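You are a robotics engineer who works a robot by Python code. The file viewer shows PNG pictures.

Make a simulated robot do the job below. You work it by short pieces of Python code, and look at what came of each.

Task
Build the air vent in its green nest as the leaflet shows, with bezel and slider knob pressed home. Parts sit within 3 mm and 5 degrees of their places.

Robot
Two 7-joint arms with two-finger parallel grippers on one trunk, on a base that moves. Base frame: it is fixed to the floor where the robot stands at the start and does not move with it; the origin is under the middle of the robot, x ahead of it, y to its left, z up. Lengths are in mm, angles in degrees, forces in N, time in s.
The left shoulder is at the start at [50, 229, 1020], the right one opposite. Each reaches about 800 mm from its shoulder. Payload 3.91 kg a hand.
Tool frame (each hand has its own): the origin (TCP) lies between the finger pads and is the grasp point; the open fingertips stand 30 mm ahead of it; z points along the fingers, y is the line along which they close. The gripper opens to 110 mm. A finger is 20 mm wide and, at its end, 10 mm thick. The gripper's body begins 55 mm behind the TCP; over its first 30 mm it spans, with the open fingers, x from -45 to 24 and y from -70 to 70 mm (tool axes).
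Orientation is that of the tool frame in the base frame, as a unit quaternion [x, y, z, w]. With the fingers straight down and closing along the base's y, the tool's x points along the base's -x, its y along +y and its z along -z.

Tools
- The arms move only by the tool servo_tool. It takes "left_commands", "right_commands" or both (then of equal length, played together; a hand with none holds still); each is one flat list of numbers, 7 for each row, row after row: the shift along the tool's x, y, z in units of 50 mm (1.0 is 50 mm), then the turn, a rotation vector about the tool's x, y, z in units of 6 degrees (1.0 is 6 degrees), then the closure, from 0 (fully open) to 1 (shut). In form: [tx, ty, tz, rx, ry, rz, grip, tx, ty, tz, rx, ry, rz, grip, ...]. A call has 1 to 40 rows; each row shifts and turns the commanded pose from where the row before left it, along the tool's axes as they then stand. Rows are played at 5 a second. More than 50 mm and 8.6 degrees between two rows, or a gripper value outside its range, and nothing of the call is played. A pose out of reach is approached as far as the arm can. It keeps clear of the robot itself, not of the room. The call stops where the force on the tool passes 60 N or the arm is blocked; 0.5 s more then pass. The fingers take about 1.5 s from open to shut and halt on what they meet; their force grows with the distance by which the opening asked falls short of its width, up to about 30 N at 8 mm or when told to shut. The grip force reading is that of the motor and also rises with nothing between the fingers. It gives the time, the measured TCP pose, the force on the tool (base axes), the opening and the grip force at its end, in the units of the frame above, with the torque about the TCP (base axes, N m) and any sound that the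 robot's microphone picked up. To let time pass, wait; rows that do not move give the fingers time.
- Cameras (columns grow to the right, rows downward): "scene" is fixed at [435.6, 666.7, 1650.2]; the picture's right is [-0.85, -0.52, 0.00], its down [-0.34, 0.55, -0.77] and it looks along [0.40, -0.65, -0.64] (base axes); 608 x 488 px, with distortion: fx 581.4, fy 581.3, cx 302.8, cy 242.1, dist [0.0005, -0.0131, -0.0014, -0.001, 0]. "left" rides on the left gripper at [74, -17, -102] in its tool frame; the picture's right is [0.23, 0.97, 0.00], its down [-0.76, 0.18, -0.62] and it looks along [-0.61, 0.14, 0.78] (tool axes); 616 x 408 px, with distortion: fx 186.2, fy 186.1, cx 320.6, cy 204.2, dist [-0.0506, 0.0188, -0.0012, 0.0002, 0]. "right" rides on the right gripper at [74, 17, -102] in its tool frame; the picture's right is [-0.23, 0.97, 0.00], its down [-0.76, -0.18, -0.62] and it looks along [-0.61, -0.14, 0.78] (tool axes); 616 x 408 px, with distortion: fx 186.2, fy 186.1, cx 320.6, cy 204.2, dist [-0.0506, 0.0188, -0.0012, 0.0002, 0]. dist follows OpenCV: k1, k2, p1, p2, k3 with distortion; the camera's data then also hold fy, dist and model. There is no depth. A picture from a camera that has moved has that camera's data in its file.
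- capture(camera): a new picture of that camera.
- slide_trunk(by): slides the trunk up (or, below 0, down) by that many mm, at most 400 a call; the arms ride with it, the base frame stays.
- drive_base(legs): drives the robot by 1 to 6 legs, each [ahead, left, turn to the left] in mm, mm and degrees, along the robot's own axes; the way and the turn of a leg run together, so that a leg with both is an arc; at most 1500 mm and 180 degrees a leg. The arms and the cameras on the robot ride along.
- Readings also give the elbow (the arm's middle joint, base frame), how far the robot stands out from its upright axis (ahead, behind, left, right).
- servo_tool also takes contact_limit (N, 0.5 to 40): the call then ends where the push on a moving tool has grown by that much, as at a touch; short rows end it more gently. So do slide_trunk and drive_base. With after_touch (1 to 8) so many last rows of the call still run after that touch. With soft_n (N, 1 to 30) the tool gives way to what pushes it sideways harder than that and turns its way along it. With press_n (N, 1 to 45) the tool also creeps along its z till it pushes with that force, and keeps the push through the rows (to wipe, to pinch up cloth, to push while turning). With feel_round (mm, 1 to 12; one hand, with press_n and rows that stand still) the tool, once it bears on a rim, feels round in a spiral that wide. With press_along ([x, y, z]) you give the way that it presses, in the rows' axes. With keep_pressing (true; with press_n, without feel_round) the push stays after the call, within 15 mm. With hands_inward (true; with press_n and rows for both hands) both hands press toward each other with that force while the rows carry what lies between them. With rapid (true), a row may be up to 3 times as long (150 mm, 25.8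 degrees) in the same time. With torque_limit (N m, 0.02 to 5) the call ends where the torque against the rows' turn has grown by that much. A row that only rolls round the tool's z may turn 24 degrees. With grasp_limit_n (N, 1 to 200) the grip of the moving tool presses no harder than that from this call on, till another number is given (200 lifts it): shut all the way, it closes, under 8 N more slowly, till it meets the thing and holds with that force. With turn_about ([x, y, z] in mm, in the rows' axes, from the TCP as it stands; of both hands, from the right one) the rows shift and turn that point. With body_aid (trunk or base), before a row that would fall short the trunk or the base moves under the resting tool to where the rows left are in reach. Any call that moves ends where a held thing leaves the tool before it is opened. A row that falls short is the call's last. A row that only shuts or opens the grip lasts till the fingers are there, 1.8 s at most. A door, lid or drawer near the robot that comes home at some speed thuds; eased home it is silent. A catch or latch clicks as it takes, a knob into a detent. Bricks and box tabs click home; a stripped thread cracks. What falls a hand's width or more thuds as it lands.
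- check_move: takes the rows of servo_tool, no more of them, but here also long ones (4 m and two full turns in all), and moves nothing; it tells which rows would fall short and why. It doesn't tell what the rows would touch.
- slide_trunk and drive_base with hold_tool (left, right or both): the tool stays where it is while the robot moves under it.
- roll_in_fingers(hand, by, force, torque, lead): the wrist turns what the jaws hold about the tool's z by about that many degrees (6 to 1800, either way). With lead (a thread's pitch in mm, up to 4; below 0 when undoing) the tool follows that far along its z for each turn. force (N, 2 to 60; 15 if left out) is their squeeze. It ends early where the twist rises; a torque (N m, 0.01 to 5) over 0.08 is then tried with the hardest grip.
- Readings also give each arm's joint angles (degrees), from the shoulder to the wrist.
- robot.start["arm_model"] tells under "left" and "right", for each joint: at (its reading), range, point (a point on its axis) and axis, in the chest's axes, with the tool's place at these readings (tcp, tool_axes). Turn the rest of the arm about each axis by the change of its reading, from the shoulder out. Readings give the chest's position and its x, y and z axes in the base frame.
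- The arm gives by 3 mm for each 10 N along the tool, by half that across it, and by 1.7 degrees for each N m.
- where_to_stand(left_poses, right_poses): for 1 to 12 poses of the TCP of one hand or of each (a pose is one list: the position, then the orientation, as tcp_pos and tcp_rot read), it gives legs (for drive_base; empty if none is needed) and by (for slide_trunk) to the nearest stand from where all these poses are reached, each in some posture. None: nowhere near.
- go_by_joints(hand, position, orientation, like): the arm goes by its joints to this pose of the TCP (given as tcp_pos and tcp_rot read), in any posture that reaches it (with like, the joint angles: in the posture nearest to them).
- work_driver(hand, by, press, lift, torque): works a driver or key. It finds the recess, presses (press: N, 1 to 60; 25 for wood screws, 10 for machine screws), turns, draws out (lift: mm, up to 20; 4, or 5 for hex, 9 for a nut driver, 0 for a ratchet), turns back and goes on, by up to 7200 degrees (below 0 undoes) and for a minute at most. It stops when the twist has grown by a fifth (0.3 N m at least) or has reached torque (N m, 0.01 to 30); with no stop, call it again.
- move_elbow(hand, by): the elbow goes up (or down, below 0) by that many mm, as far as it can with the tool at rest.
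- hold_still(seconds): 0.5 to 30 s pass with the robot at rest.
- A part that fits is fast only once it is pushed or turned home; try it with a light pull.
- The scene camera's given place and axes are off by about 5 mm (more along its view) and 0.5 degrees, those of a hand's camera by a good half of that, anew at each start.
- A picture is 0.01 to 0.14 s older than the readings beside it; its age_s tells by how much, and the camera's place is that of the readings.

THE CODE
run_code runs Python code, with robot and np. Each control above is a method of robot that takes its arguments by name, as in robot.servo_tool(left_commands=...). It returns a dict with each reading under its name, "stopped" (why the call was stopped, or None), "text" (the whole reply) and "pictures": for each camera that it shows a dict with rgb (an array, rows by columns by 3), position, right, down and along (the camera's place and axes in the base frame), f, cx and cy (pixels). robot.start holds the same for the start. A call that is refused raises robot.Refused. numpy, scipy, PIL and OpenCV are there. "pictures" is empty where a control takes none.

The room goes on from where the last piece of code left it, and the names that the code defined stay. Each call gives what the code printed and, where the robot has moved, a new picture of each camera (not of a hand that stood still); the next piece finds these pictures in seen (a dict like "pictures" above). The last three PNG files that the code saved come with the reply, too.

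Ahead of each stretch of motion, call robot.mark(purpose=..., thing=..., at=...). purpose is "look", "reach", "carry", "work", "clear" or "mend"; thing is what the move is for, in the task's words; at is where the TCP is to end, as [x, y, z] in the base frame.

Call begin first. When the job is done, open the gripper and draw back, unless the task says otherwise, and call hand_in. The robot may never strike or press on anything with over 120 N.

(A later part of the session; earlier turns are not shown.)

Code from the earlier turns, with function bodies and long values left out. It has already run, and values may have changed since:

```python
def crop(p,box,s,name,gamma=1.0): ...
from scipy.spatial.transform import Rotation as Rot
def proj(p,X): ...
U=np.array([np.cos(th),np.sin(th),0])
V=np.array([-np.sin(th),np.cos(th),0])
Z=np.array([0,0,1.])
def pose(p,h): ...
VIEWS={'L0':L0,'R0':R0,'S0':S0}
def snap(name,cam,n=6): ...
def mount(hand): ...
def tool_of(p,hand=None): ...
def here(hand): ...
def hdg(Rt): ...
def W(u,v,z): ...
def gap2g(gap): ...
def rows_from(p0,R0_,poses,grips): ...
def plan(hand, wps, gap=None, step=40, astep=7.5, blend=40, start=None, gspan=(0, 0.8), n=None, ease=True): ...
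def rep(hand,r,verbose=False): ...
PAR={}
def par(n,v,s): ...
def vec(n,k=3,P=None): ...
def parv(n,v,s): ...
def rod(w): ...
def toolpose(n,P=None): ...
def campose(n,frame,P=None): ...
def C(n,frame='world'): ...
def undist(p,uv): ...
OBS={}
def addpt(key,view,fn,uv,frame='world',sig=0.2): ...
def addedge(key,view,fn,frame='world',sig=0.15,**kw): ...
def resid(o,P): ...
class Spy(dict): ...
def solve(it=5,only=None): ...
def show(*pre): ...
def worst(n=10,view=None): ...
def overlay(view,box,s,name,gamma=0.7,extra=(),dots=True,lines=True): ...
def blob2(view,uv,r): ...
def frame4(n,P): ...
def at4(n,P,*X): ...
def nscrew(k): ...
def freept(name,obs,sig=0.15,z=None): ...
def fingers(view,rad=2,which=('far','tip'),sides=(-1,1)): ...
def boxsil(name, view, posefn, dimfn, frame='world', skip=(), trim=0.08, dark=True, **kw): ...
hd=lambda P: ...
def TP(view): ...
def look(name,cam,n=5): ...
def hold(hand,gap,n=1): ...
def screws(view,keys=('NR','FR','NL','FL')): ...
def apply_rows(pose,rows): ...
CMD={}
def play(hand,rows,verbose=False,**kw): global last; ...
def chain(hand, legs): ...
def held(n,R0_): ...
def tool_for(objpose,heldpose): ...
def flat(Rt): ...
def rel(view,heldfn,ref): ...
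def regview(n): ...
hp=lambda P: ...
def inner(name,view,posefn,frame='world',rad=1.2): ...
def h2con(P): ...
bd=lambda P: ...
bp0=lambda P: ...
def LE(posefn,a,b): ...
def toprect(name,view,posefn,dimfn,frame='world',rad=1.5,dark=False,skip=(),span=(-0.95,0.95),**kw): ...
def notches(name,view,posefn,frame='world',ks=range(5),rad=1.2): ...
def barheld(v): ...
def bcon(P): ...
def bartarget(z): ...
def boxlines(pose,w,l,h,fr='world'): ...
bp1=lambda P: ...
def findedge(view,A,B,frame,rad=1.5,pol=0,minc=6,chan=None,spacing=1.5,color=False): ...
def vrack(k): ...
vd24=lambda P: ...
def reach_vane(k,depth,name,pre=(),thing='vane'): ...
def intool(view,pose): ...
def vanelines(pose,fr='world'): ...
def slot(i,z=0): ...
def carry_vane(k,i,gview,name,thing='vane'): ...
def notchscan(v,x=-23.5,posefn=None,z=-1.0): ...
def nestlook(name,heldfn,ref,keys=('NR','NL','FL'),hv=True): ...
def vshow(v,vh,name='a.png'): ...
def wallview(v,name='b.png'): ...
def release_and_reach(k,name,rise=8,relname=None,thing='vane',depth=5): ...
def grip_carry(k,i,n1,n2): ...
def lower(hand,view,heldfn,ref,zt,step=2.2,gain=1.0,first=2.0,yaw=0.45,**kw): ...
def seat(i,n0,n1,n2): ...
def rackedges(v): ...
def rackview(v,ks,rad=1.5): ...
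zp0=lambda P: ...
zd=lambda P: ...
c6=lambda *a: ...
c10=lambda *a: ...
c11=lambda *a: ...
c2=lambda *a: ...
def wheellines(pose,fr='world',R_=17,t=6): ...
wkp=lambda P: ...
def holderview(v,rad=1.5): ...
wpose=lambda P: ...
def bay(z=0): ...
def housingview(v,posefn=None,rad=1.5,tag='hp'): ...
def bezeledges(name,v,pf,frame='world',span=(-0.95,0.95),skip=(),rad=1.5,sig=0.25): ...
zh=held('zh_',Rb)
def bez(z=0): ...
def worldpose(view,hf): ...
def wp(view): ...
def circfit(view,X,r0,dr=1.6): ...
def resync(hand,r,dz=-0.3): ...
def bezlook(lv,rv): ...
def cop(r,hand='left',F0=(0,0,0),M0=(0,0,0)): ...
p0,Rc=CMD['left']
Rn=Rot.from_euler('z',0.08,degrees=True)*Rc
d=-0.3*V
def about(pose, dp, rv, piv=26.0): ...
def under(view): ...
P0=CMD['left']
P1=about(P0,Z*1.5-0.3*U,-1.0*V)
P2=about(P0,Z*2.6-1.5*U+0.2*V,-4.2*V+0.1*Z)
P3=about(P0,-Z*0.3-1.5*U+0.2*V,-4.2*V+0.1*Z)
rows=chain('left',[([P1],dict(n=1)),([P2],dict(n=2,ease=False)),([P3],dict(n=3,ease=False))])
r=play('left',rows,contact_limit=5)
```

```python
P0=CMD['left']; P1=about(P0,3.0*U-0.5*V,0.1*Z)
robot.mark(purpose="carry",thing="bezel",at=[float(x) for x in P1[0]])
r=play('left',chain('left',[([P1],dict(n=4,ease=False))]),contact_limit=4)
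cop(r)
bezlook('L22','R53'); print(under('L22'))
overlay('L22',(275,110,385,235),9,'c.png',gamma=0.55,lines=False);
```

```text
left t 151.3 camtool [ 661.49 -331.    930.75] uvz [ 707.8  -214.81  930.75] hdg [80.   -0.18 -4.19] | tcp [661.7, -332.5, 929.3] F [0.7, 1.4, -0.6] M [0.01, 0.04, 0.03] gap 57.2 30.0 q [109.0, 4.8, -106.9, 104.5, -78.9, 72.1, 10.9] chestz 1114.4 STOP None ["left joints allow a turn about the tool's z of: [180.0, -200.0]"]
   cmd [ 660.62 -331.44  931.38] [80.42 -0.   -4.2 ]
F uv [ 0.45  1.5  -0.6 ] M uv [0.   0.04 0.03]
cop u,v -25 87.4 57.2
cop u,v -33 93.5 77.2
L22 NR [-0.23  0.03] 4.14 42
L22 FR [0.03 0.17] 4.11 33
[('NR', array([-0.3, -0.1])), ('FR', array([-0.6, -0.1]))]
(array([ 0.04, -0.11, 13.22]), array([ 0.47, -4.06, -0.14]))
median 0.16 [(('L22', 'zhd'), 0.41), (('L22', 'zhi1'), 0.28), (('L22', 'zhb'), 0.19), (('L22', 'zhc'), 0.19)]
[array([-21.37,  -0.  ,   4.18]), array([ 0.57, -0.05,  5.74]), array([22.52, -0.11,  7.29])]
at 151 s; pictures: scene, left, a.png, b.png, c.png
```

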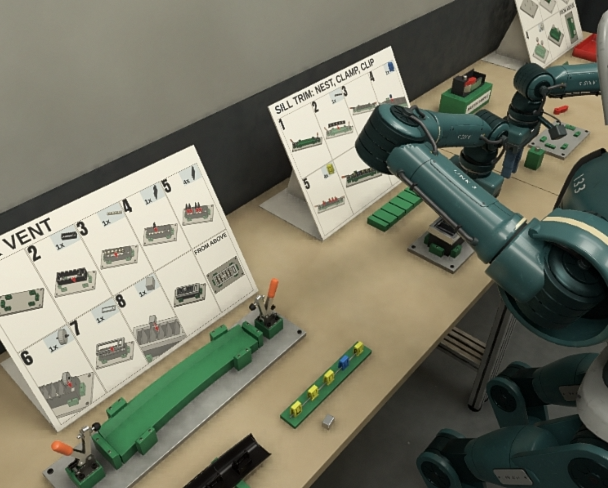

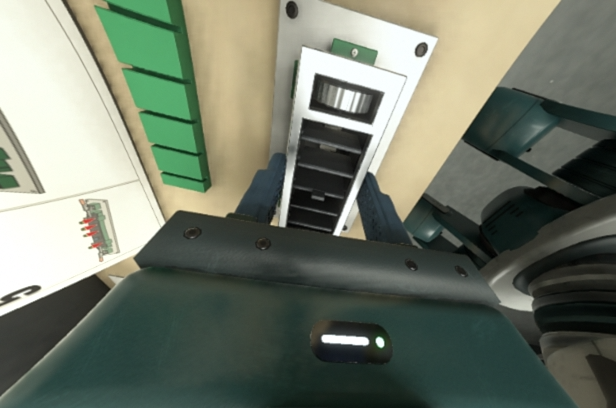

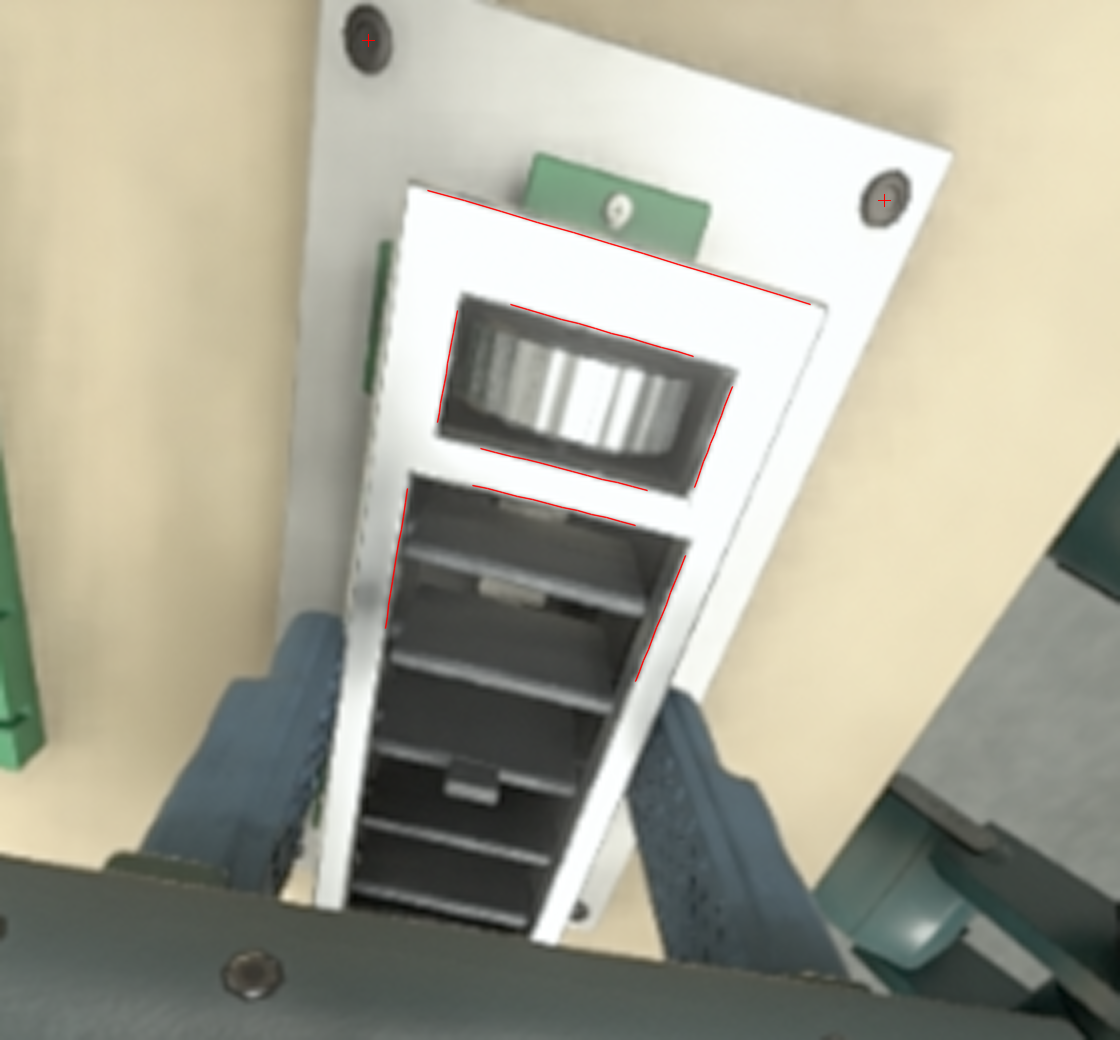

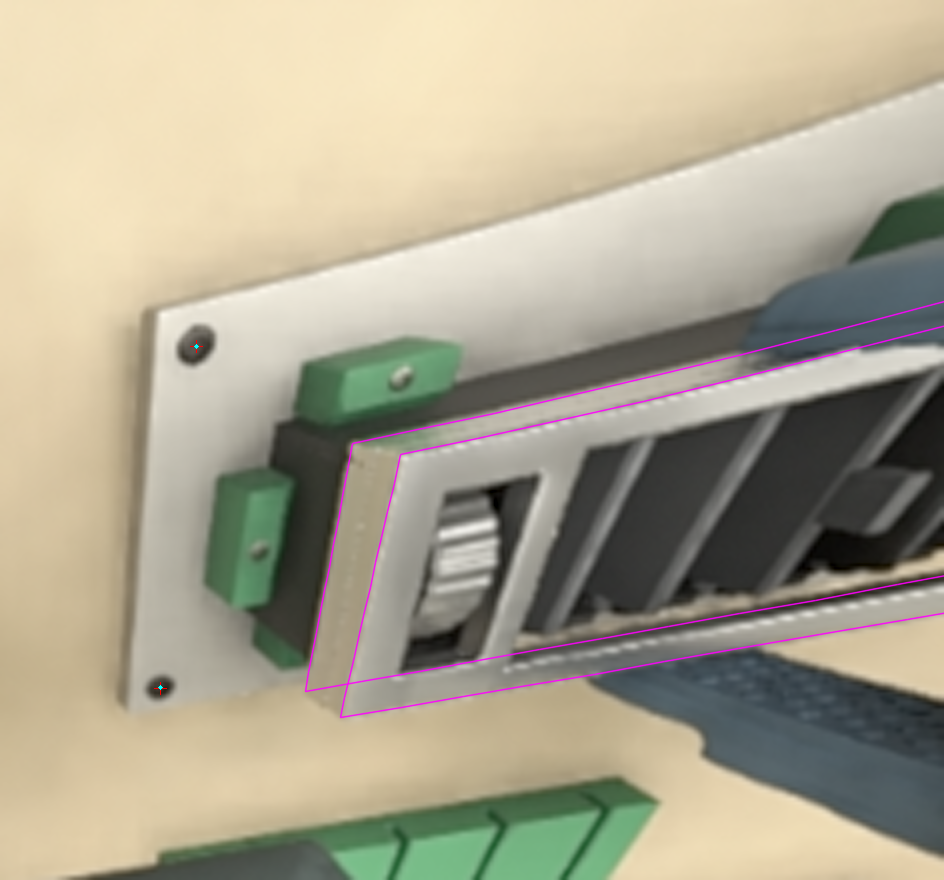

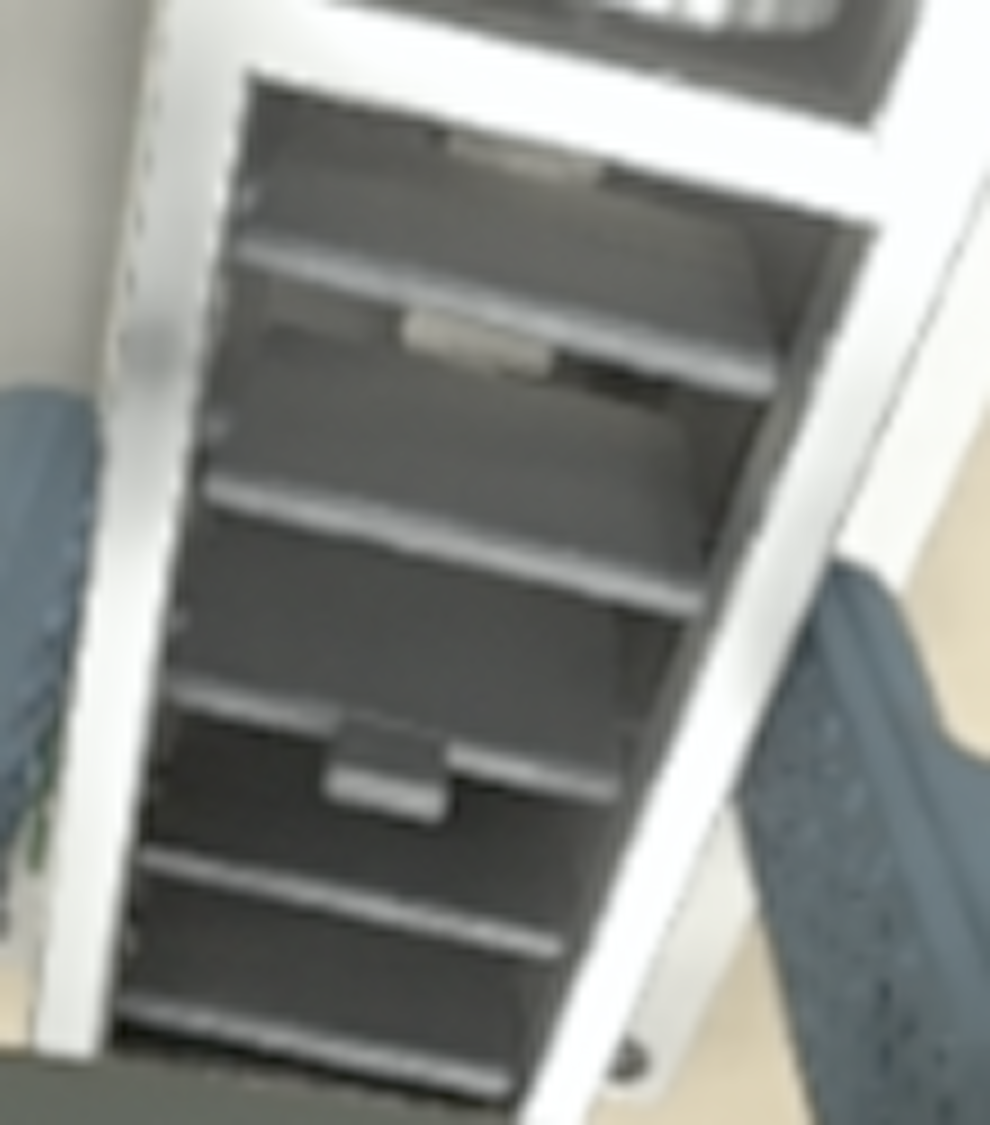

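```python
P0=CMD['left']; P1=about(P0,-0.15*U-Z*1.8,4.1*V-0.2*U); P2=about(P0,-0.15*U-Z*7.5,4.1*V-0.2*U)
robot.mark(purpose="carry",thing="bezel",at=[float(x) for x in P2[0]])
r=play('left',chain('left',[([P1],dict(n=4,ease=False)),([P2],dict(n=5,ease=False))]),contact_limit=6)
if r['stopped']: resync('left',r)
cop(r)
bezlook('L23','R54'); print(under('L23'))
overlay('L23',(275,110,385,235),9,'c.png',gamma=0.55,lines=False);
```

```text
left t 153.4 camtool [ 661.99 -330.93  925.02] uvz [ 708.28 -214.66  925.02] hdg [80.41  0.01 -0.23] | tcp [663.9, -333.0, 925.1] F [0.3, -0.1, 4.0] M [0.0, 0.08, -0.01] gap 57.2 30.2 q [106.8, 5.6, -106.4, 102.2, -76.2, 72.6, 7.7] chestz 1114.5 STOP None ["left joints allow a turn about the tool's z of: [180.0, -200.0]"]
   cmd [ 662.32 -331.63  923.95] [80.43  0.19 -0.1 ]
F uv [ 0.31 -0.05  4.  ] M uv [-0.01  0.08 -0.01]
cop u,v -25 -21.7 -3.1
cop u,v -33 -22.3 -3.0
L23 NR [-0.45  0.02] 4.19 42
L23 FR [-0.29  0.  ] 4.15 26
[('NR', array([-0.3, -0.1])), ('FR', array([-0.6, -0. ]))]
(array([0.27, 0.  , 8.32]), array([ 0.32, -0.09,  0.28]))
median 0.16 [(('L23', 'zhi-1'), 0.24), (('L23', 'zhb'), 0.22), (('L23', 'zhs1'), 0.21), (('L23', 'zhc'), 0.19)]
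[array([-21.72,  -0.06,   0.79]), array([0.28, 0.04, 0.82]), array([22.28,  0.15,  0.85])]
at 153 s; pictures: scene, left, a.png, b.png, c.png
```

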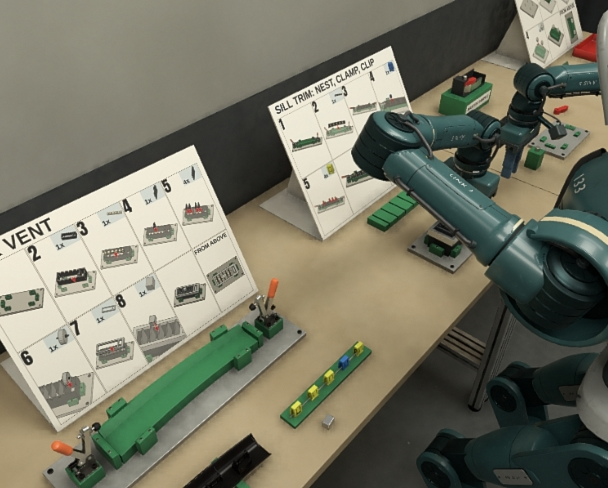

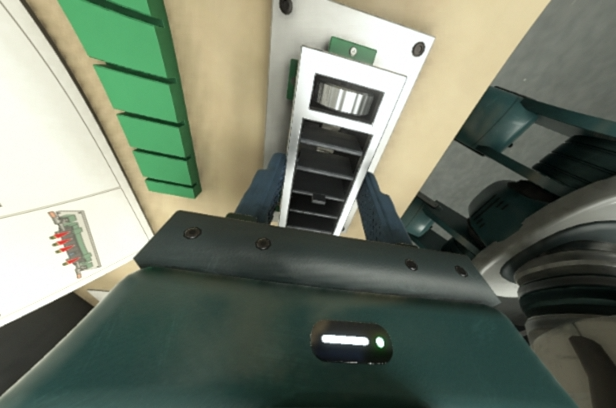

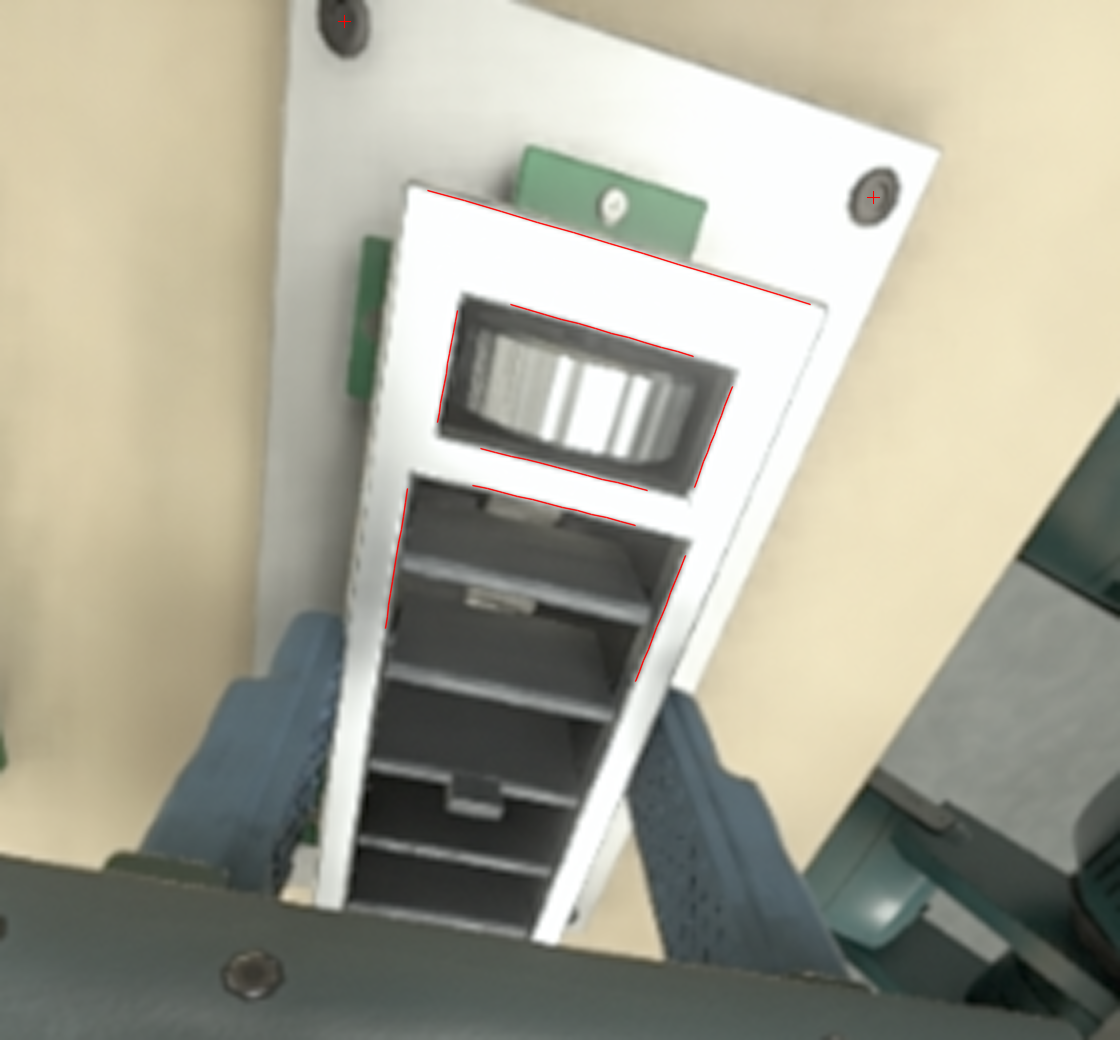

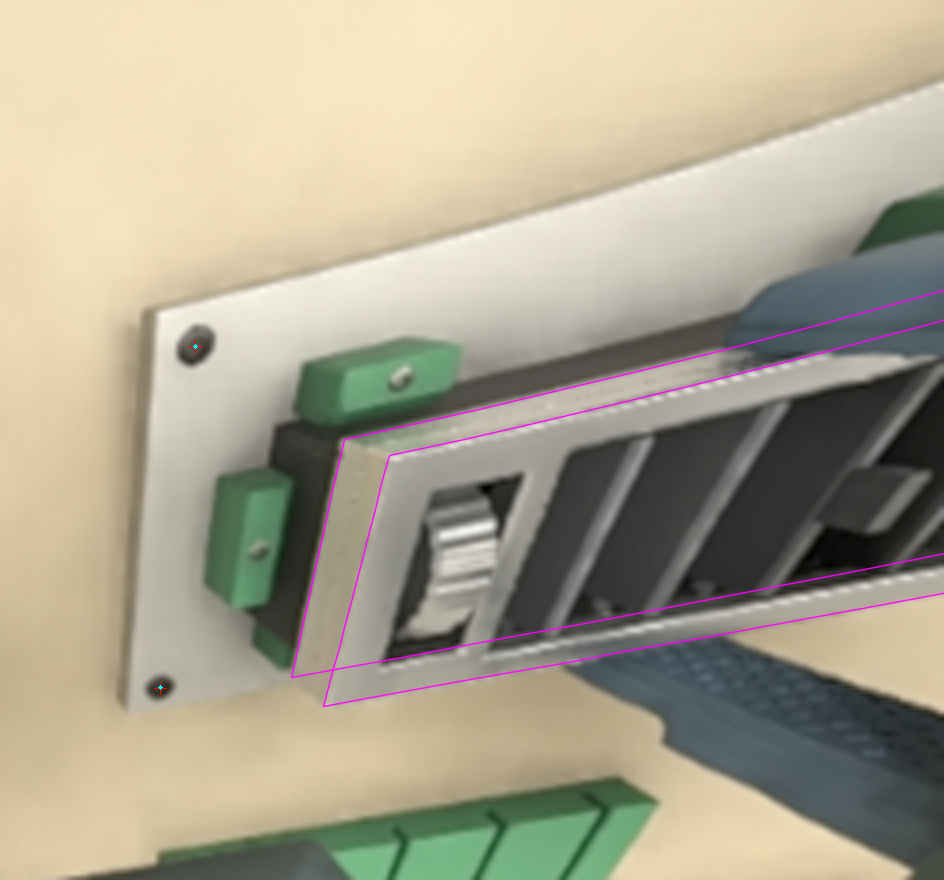

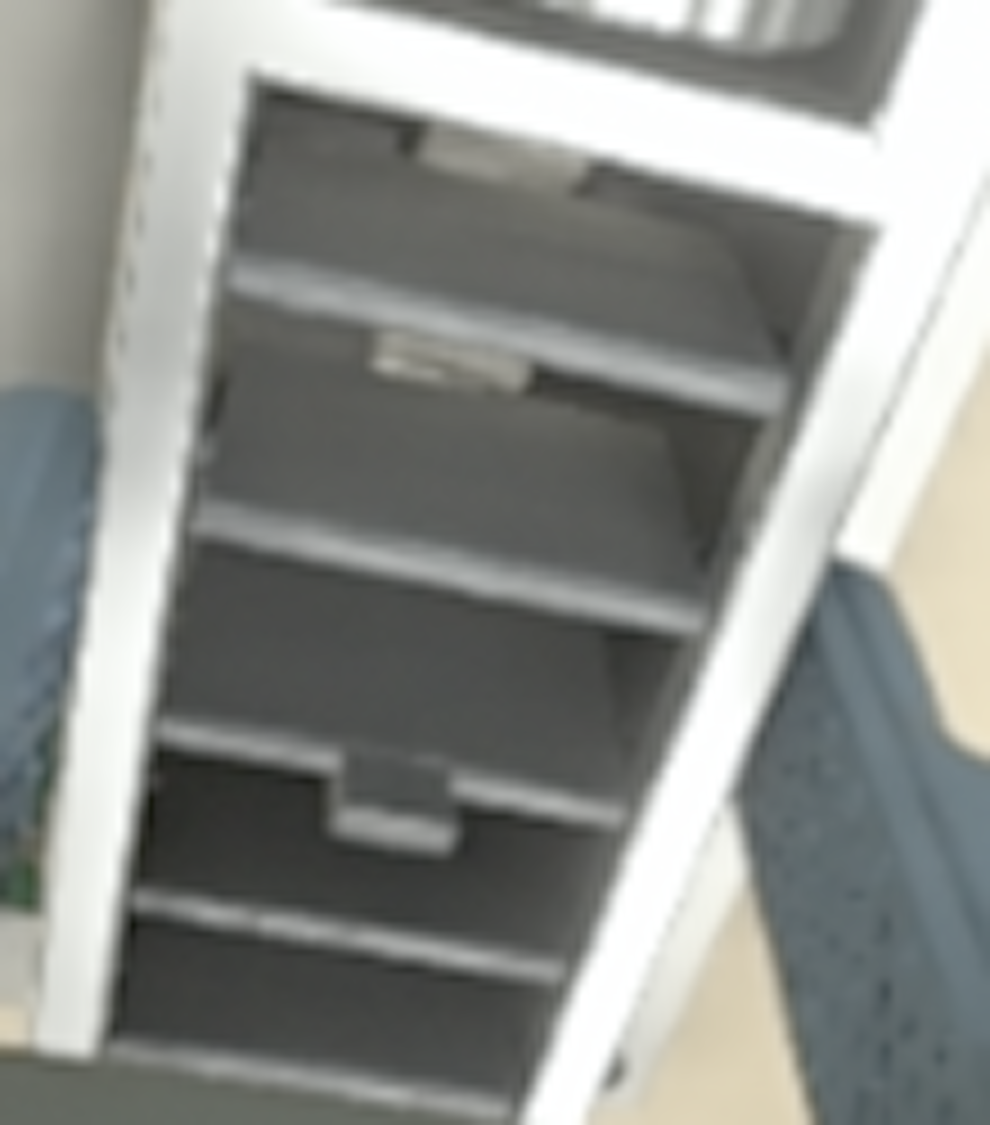

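```python
robot.mark(purpose="work",thing="bezel",at=[662.4,-331.6,924.0])
r=play('left',[0,0,0,0,0,0,1.0]*8,press_n=35,verbose=True)
cop(r)
bezlook('L24','R55'); print(under('L24'))
```

```text
time: 155.3
left_tcp_pos: [662.8, -332.5, 923.6]
left_tcp_rot: [-0.646, 0.763, -0.004, 0.0]
left_wrist_force: [-0.6, 6.2, 34.7]
left_mean force: [-0.13, 4.84, 29.06]
left_moment: [0.17, 0.09, 0.03]
left_finger_gap: 57.2
left_grip_force: 30.1
left_joint angles: [106.4, 5.6, -106.5, 101.9, -76.7, 72.4, 7.7]
left_elbow: [729.5, -50.1, 1193.6]
right_tcp_pos: [618.2, -526.4, 954.0]
right_tcp_rot: [0.085, 0.996, -0.002, -0.001]
right_wrist_force: [-0.8, -0.6, -0.7]
right_mean force: [0.1, -0.01, -0.08]
right_moment: [0.04, 0.01, 0.02]
right_finger_gap: 20.3
right_grip_force: 0.1
right_joint angles: [97.9, 63.9, -93.3, 124.2, -84.8, 91.3, -125.4]
right_elbow: [392.4, -723.3, 1135.0]
left joints allow a turn about the tool's z of: [180.0, -200.0]
trunk travel left (down, up): [-335.0, 168.0]
robot x, y, heading: [330.2, -188.8, -15.7]
stands out: [417.0, 295.0, 299.0, 559.0]
chest position: [327.7, -188.5, 1115.9]
chest axes: [[0.9644, -0.2643, 0.0023], [0.2643, 0.9644, -0.0009], [-0.002, 0.0014, 1.0]]
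heard: snap
left t 155.3 camtool [ 663.49 -331.1   922.58] uvz [ 709.79 -214.58  922.58] hdg [80.59  0.27 -0.23] | tcp [662.8, -332.5, 923.6] F [-0.6, 6.2, 34.7] M [0.17, 0.09, 0.03] gap 57.2 30.1 q [106.4, 5.6, -106.5, 101.9, -76.7, 72.4, 7.7] chestz 1115.9 STOP None ["left joints allow a turn about the tool's z of: [180.0, -200.0]", 'heard: snap']
   cmd [ 662.32 -331.63  923.95] [80.43  0.19 -0.1 ]
F uv [-1.64  6.01 34.7 ] M uv [0.15 0.12 0.03]
cop u,v -25 -2.2 0.1
cop u,v -33 -1.8 -1.3
L24 NR [-0.24  0.33] 4.19 42
L24 FR [-0.27  0.4 ] 4.16 27
[('NR', array([-0.3, -0.2])), ('FR', array([-0.7, -0.2]))]
(array([ 0.47, -0.2 ,  6.63]), array([ 0.05, -0.13,  0.43]))
median 0.22 [(('L24', 'zhi-1'), 0.59), (('L24', 'zhb'), 0.59), (('L24', 'zhs-1'), 0.38), (('L24', 'zhd'), 0.34)]
[array([-21.51,  -0.36,  -0.92]), array([ 0.49, -0.19, -0.87]), array([22.49, -0.03, -0.82])]
at 155 s; pictures: scene, a.png, b.png
```

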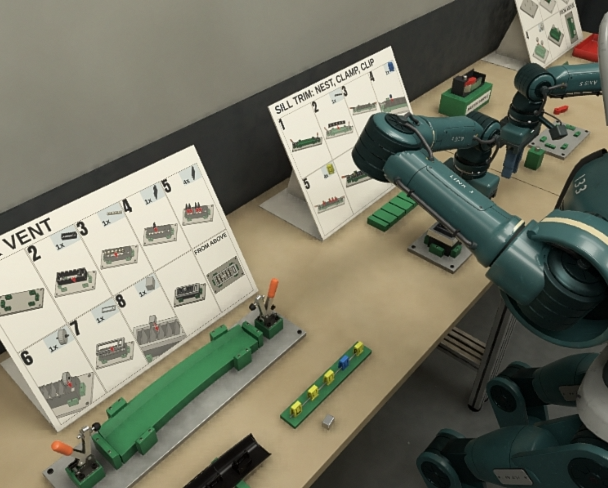

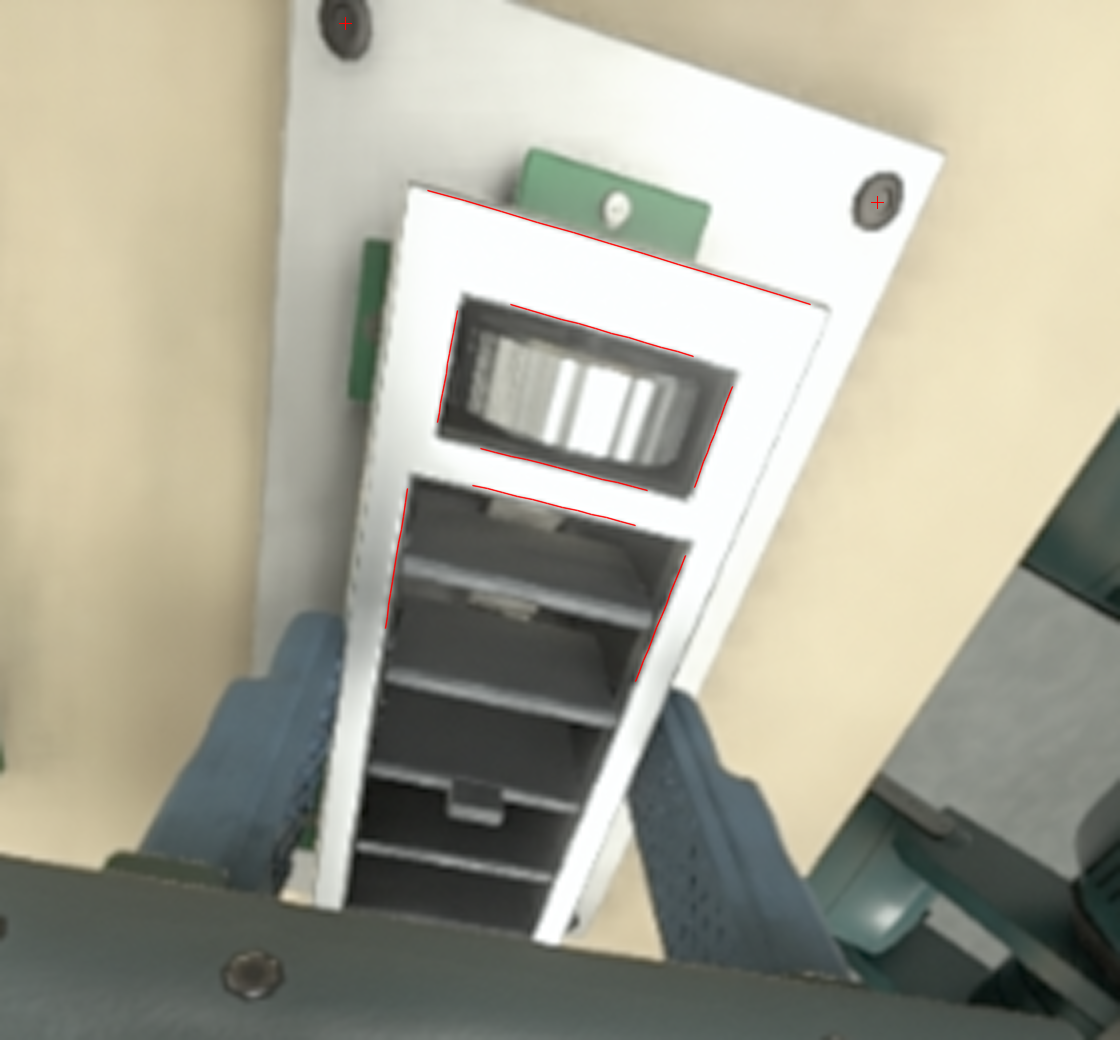

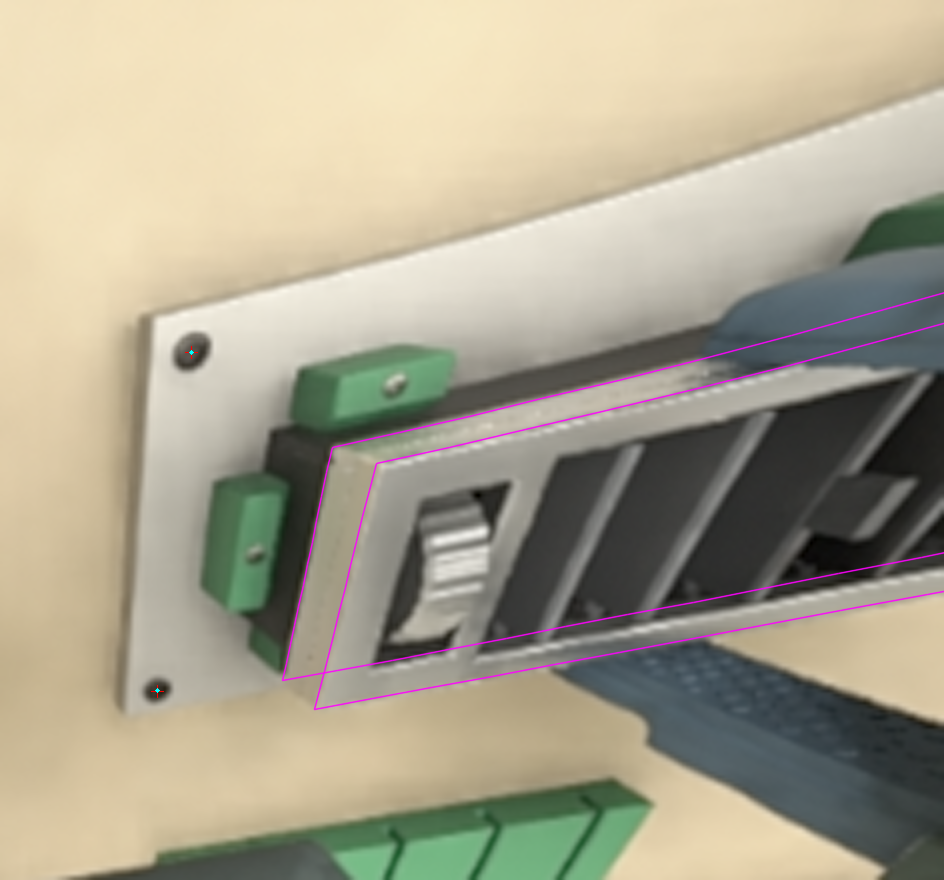

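```python
for k in [k for k in OBS if k[0]=='L24' and k[1].startswith('zh')]: OBS.pop(k)
robot.mark(purpose="work",thing="bezel",at=[662.6,-331.8,926.5])
r=play('left',[0,0,-5/50,0,0,0,1.0]*2+[0,0,-3/50,0,0,0,1.0]+[0,0,-2.2/50,0,0,0,1.0]+[0,0,0,0,0,0,1.0]*2,verbose=True)
resync('left',r,0)
look('L25','left'); look('R56','right')
print(screws('R56',('NR','FR'))); solve(4,only=('vt_R56','vr_R56'))
overlay('R56',(380,0,616,220),4,'a.png',extra=boxlines(hp(PAR),25,70,39.3)[4:])
overlay('R54',(380,0,616,220),4,'b.png',extra=boxlines(hp(PAR),25,70,39.3)[4:])
overlay('L25',(200,0,480,260),4,'c.png',dots=False);
```

```text
time: 156.6
left_tcp_pos: [662.6, -332.6, 923.6]
left_tcp_rot: [-0.646, 0.763, -0.002, -0.002]
left_wrist_force: [0.3, -1.0, 1.6]
left_mean force: [0.1, -0.42, 1.43]
left_moment: [-0.11, -0.1, -0.02]
left_finger_gap: 57.2
left_grip_force: 29.4
left_joint angles: [106.5, 5.7, -106.3, 102.3, -76.7, 72.5, 7.9]
left_elbow: [727.3, -52.5, 1197.0]
right_tcp_pos: [619.5, -528.2, 954.3]
right_tcp_rot: [0.085, 0.996, -0.001, -0.002]
right_wrist_force: [-0.6, 0.5, -0.9]
right_mean force: [-0.31, 0.35, 0.11]
right_moment: [0.03, 0.02, -0.01]
right_finger_gap: 20.3
right_grip_force: 0.0
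right_joint angles: [98.0, 63.9, -93.2, 124.2, -84.7, 91.4, -125.4]
right_elbow: [392.4, -723.3, 1135.0]
left joints allow a turn about the tool's z of: [180.0, -200.0]
trunk travel left (down, up): [-335.0, 168.0]
robot x, y, heading: [330.2, -188.9, -15.7]
stands out: [417.0, 295.0, 299.0, 560.0]
chest position: [330.2, -191.0, 1116.0]
chest axes: [[0.9644, -0.2643, 0.0001], [0.2643, 0.9644, 0.0], [-0.0001, 0.0, 1.0]]
left t 156.6 camtool [ 663.29 -331.12  922.65] uvz [ 709.6  -214.63  922.65] hdg [80.49  0.25 -0.1 ] | tcp [662.6, -332.6, 923.6] F [0.3, -1.0, 1.6] M [-0.11, -0.1, -0.02] gap 57.2 29.4 q [106.5, 5.7, -106.3, 102.3, -76.7, 72.5, 7.9] chestz 1116.0 STOP None ["left joints allow a turn about the tool's z of: [180.0, -200.0]"]
   cmd [ 662.3  -331.58  939.15] [80.43  0.19 -0.1 ]
[('NR', array([ 0. , -0.6])), ('FR', array([-0.1, -0.5]))]
at 157 s; pictures: scene, a.png, b.png, c.png
```

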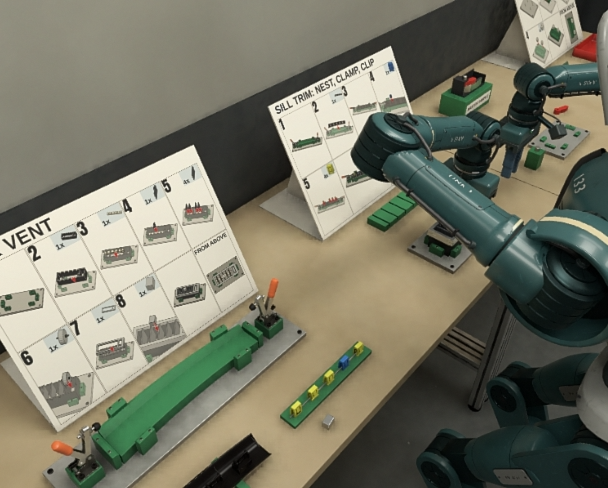

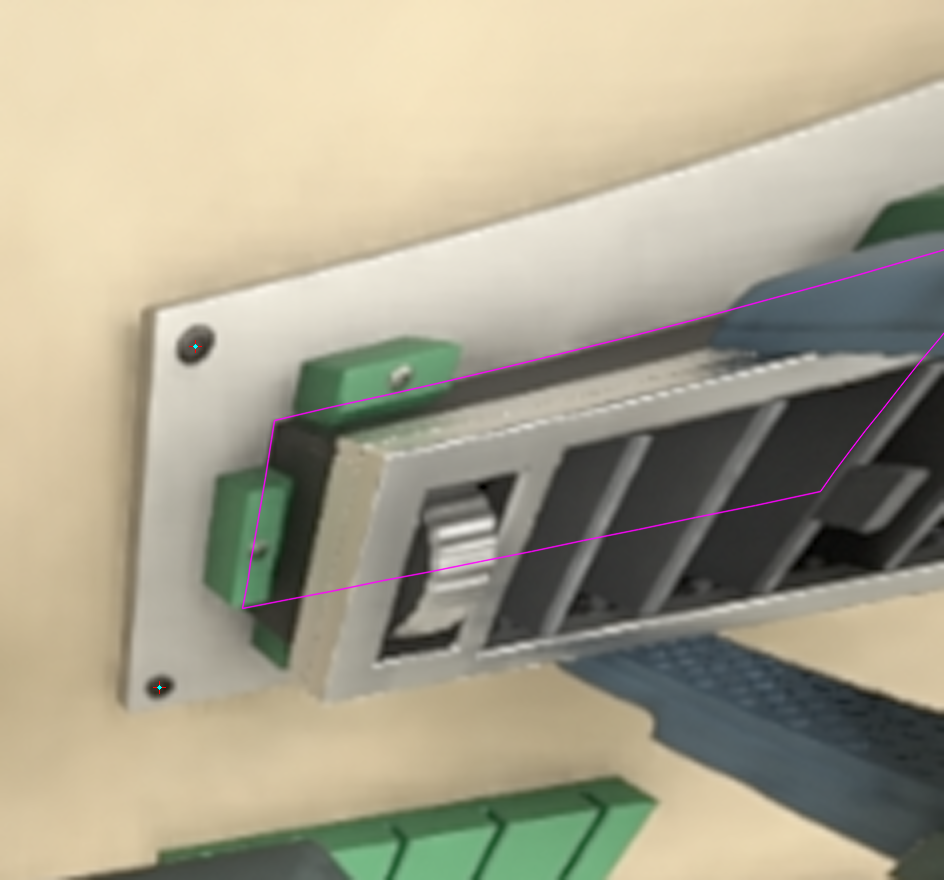

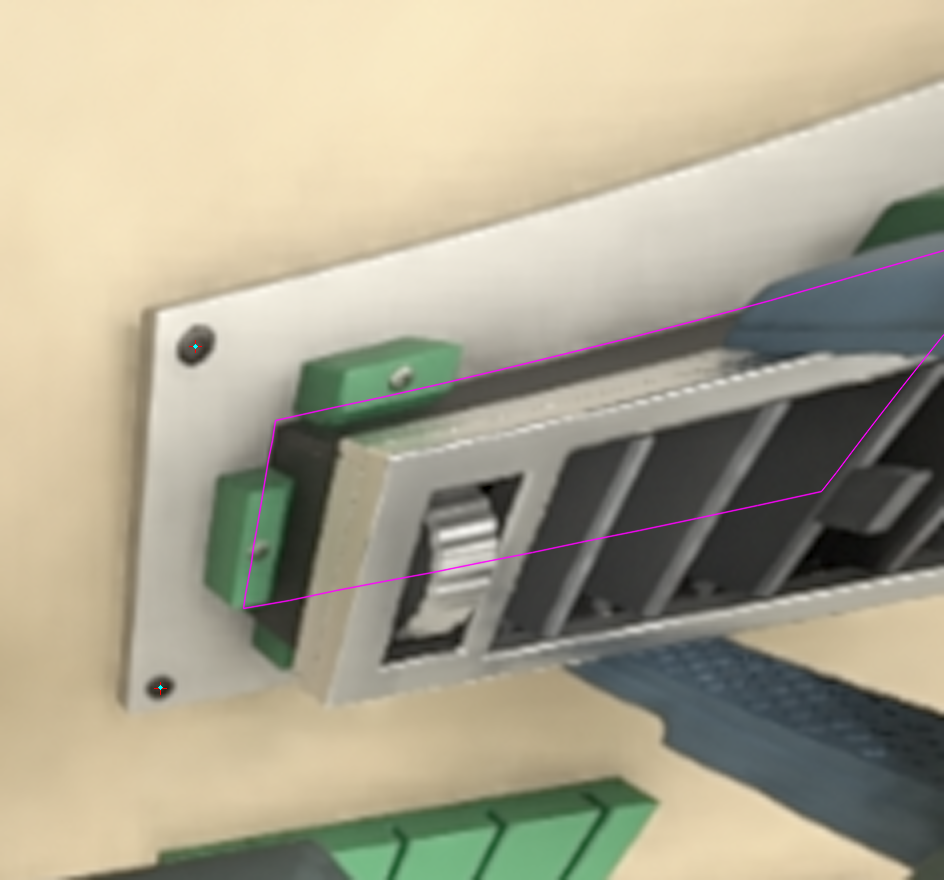

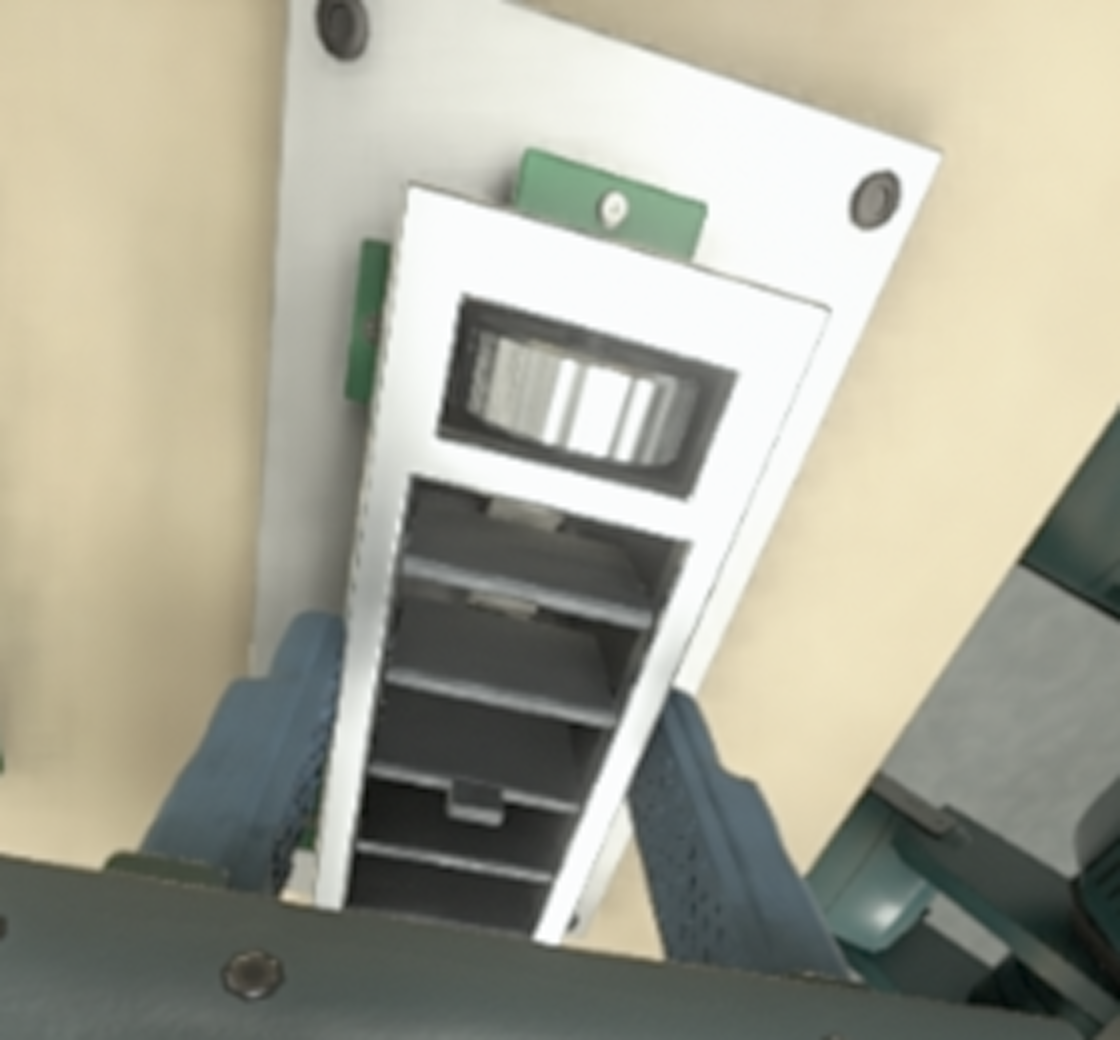

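```python
CMD['left']=(CMD['left'][0]-Z*0.4,CMD['left'][1]); PSEAT=CMD['left']
r=play('left',[0,0,-2/50,0,0,0,1.0]*2+[0,0,0,0,0,0,1.0]*2,verbose=False); print(r.get('left_mean force'))
look('L26','left'); look('R57','right')
print(screws('R57',('NR','FR'))); solve(4,only=('vt_R57','vr_R57'))
overlay('R57',(380,0,616,220),4,'a.png',extra=boxlines(hp(PAR),25,70,39.3)[4:])
overlay('L26',(200,0,480,260),4,'c.png',dots=False);
```

```text
left t 157.6 camtool [ 662.53 -332.07  926.92] uvz [ 709.01 -215.7   926.92] hdg [80.31  0.13 -0.03] | tcp [663.2, -332.2, 926.0] F [-0.3, 0.0, -1.3] M [-0.01, 0.02, -0.03] gap 57.2 29.8 q [106.8, 5.7, -105.9, 102.1, -76.0, 73.1, 7.6] chestz 1116.1 STOP None ["left joints allow a turn about the tool's z of: [180.0, -200.0]"]
   cmd [ 662.3  -331.57  926.72] [80.43  0.19 -0.1 ]
[-0.21, -0.21, -1.44]
[('NR', array([ 0.1, -0.6])), ('FR', array([-0. , -0.5]))]
at 158 s; pictures: scene, left, a.png, c.png
```

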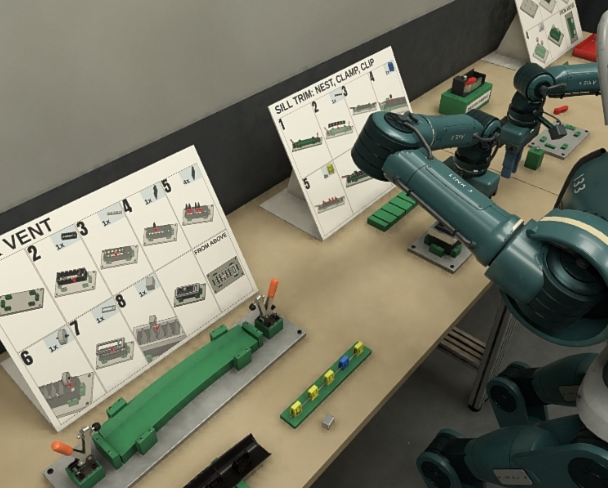

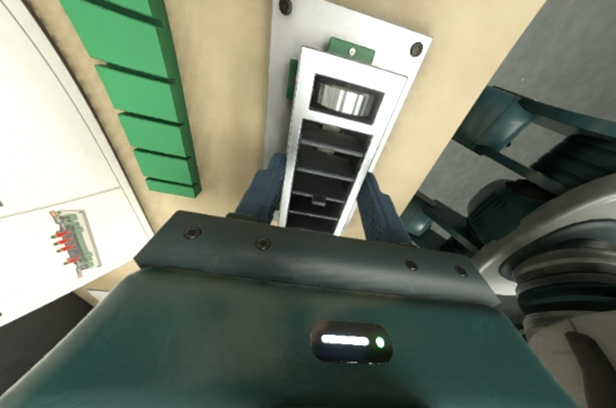

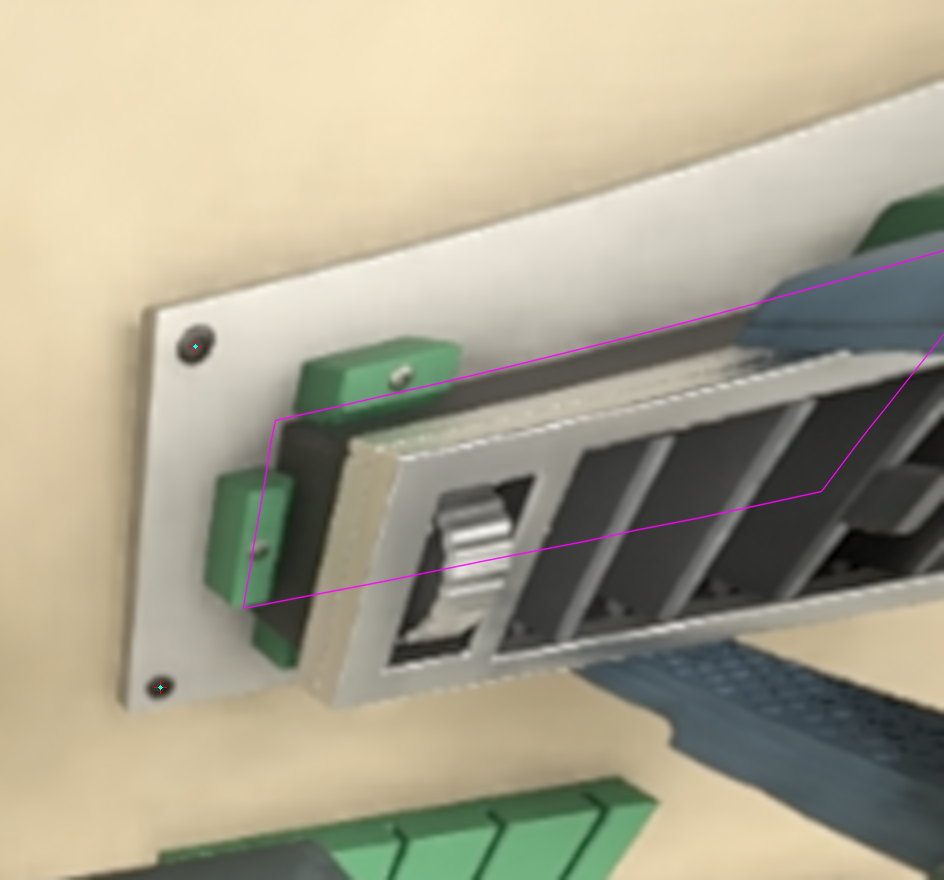

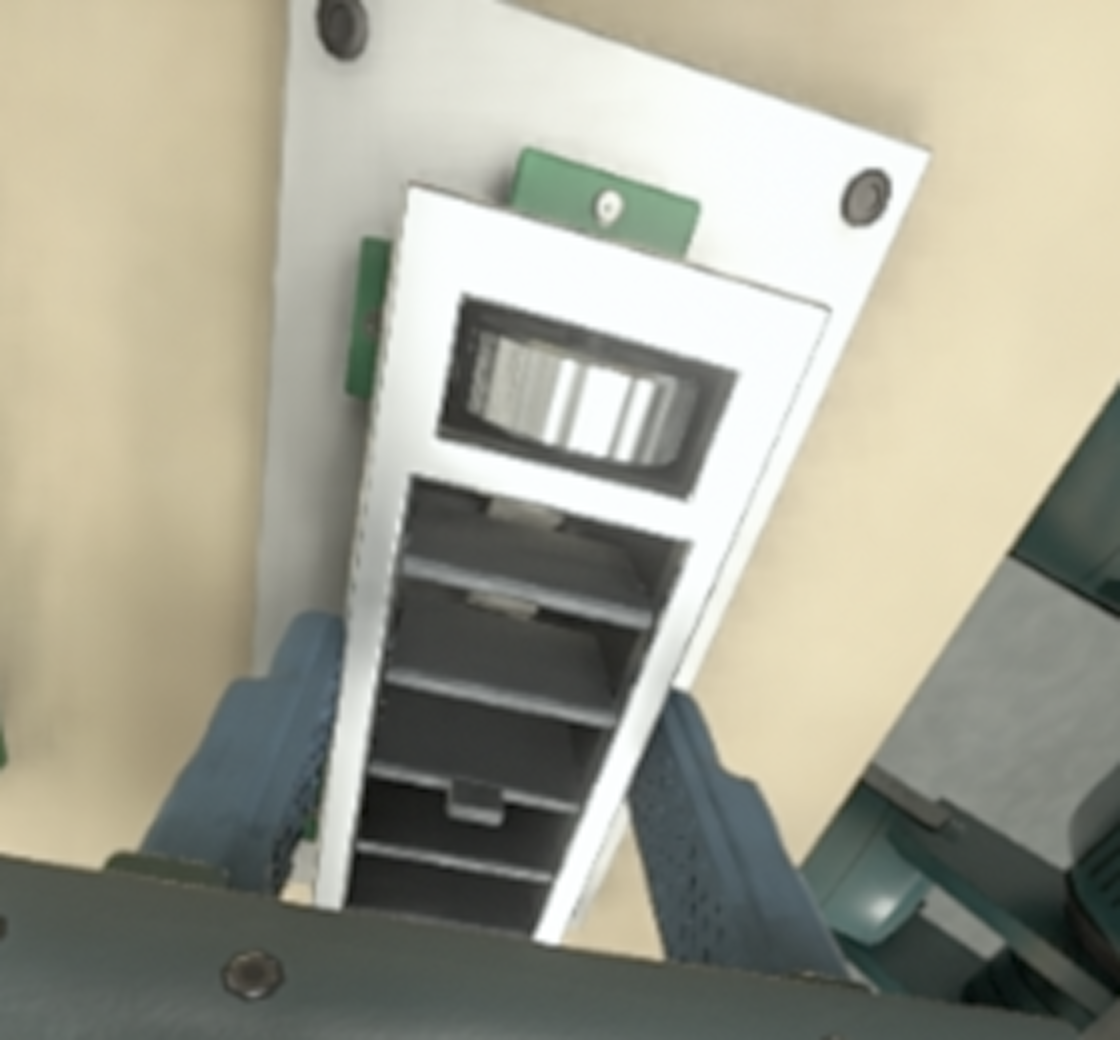

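```python
look('S7','scene',10)
crop(VIEWS['S7'],(310,405,350,440),22,'a.png',1.0)
crop(VIEWS['S7'],(110,235,260,375),7,'b.png',1.0)
print(list(VIEWS)[:30])
Kg=np.array([670,212,856.])
for v in VIEWS:
    if VIEWS[v]['cam']!='scene' and 'tp' in VIEWS[v]:
        c=C(v); q=proj(c,Kg)[0]
        if (Kg-c['position'])@c['along']>0 and 0<q[0]<616 and 0<q[1]<408: print(v,q.round(1),round(np.linalg.norm(Kg-c['position'])))
crop(VIEWS['L0'],(370,218,410,250),22,'c.png',1.0)
```

```text
['L0', 'R0', 'S0', 'L1', 'R1', 'L2', 'R2', 'R3', 'S3', 'R4', 'R5', 'R6', 'R7', 'R8', 'R9', 'R10', 'L3', 'S4', 'L4', 'L5', 'L6', 'L7', 'L8', 'L9', 'S5', 'R11', 'R12', 'L10', 'R13', 'R14']
L0 [391.7 234.3] 549
R0 [538.4 188.7] 835
L14 [309.1 325. ] 648
L15 [309.  331.1] 643
L16 [308.7 332.1] 642
L17 [308.5 332.7] 641
L18 [307.  333.2] 641
L19 [308.5 332. ] 641
L20 [308.7 332.5] 642
L21 [308.8 335.9] 639
L22 [309.9 335.9] 640
L23 [307.4 335.8] 640
L24 [306.9 337.6] 639
L25 [306.7 337.4] 639
L26 [307.4 335.5] 640
at 158 s; pictures: a.png, b.png, c.png
```

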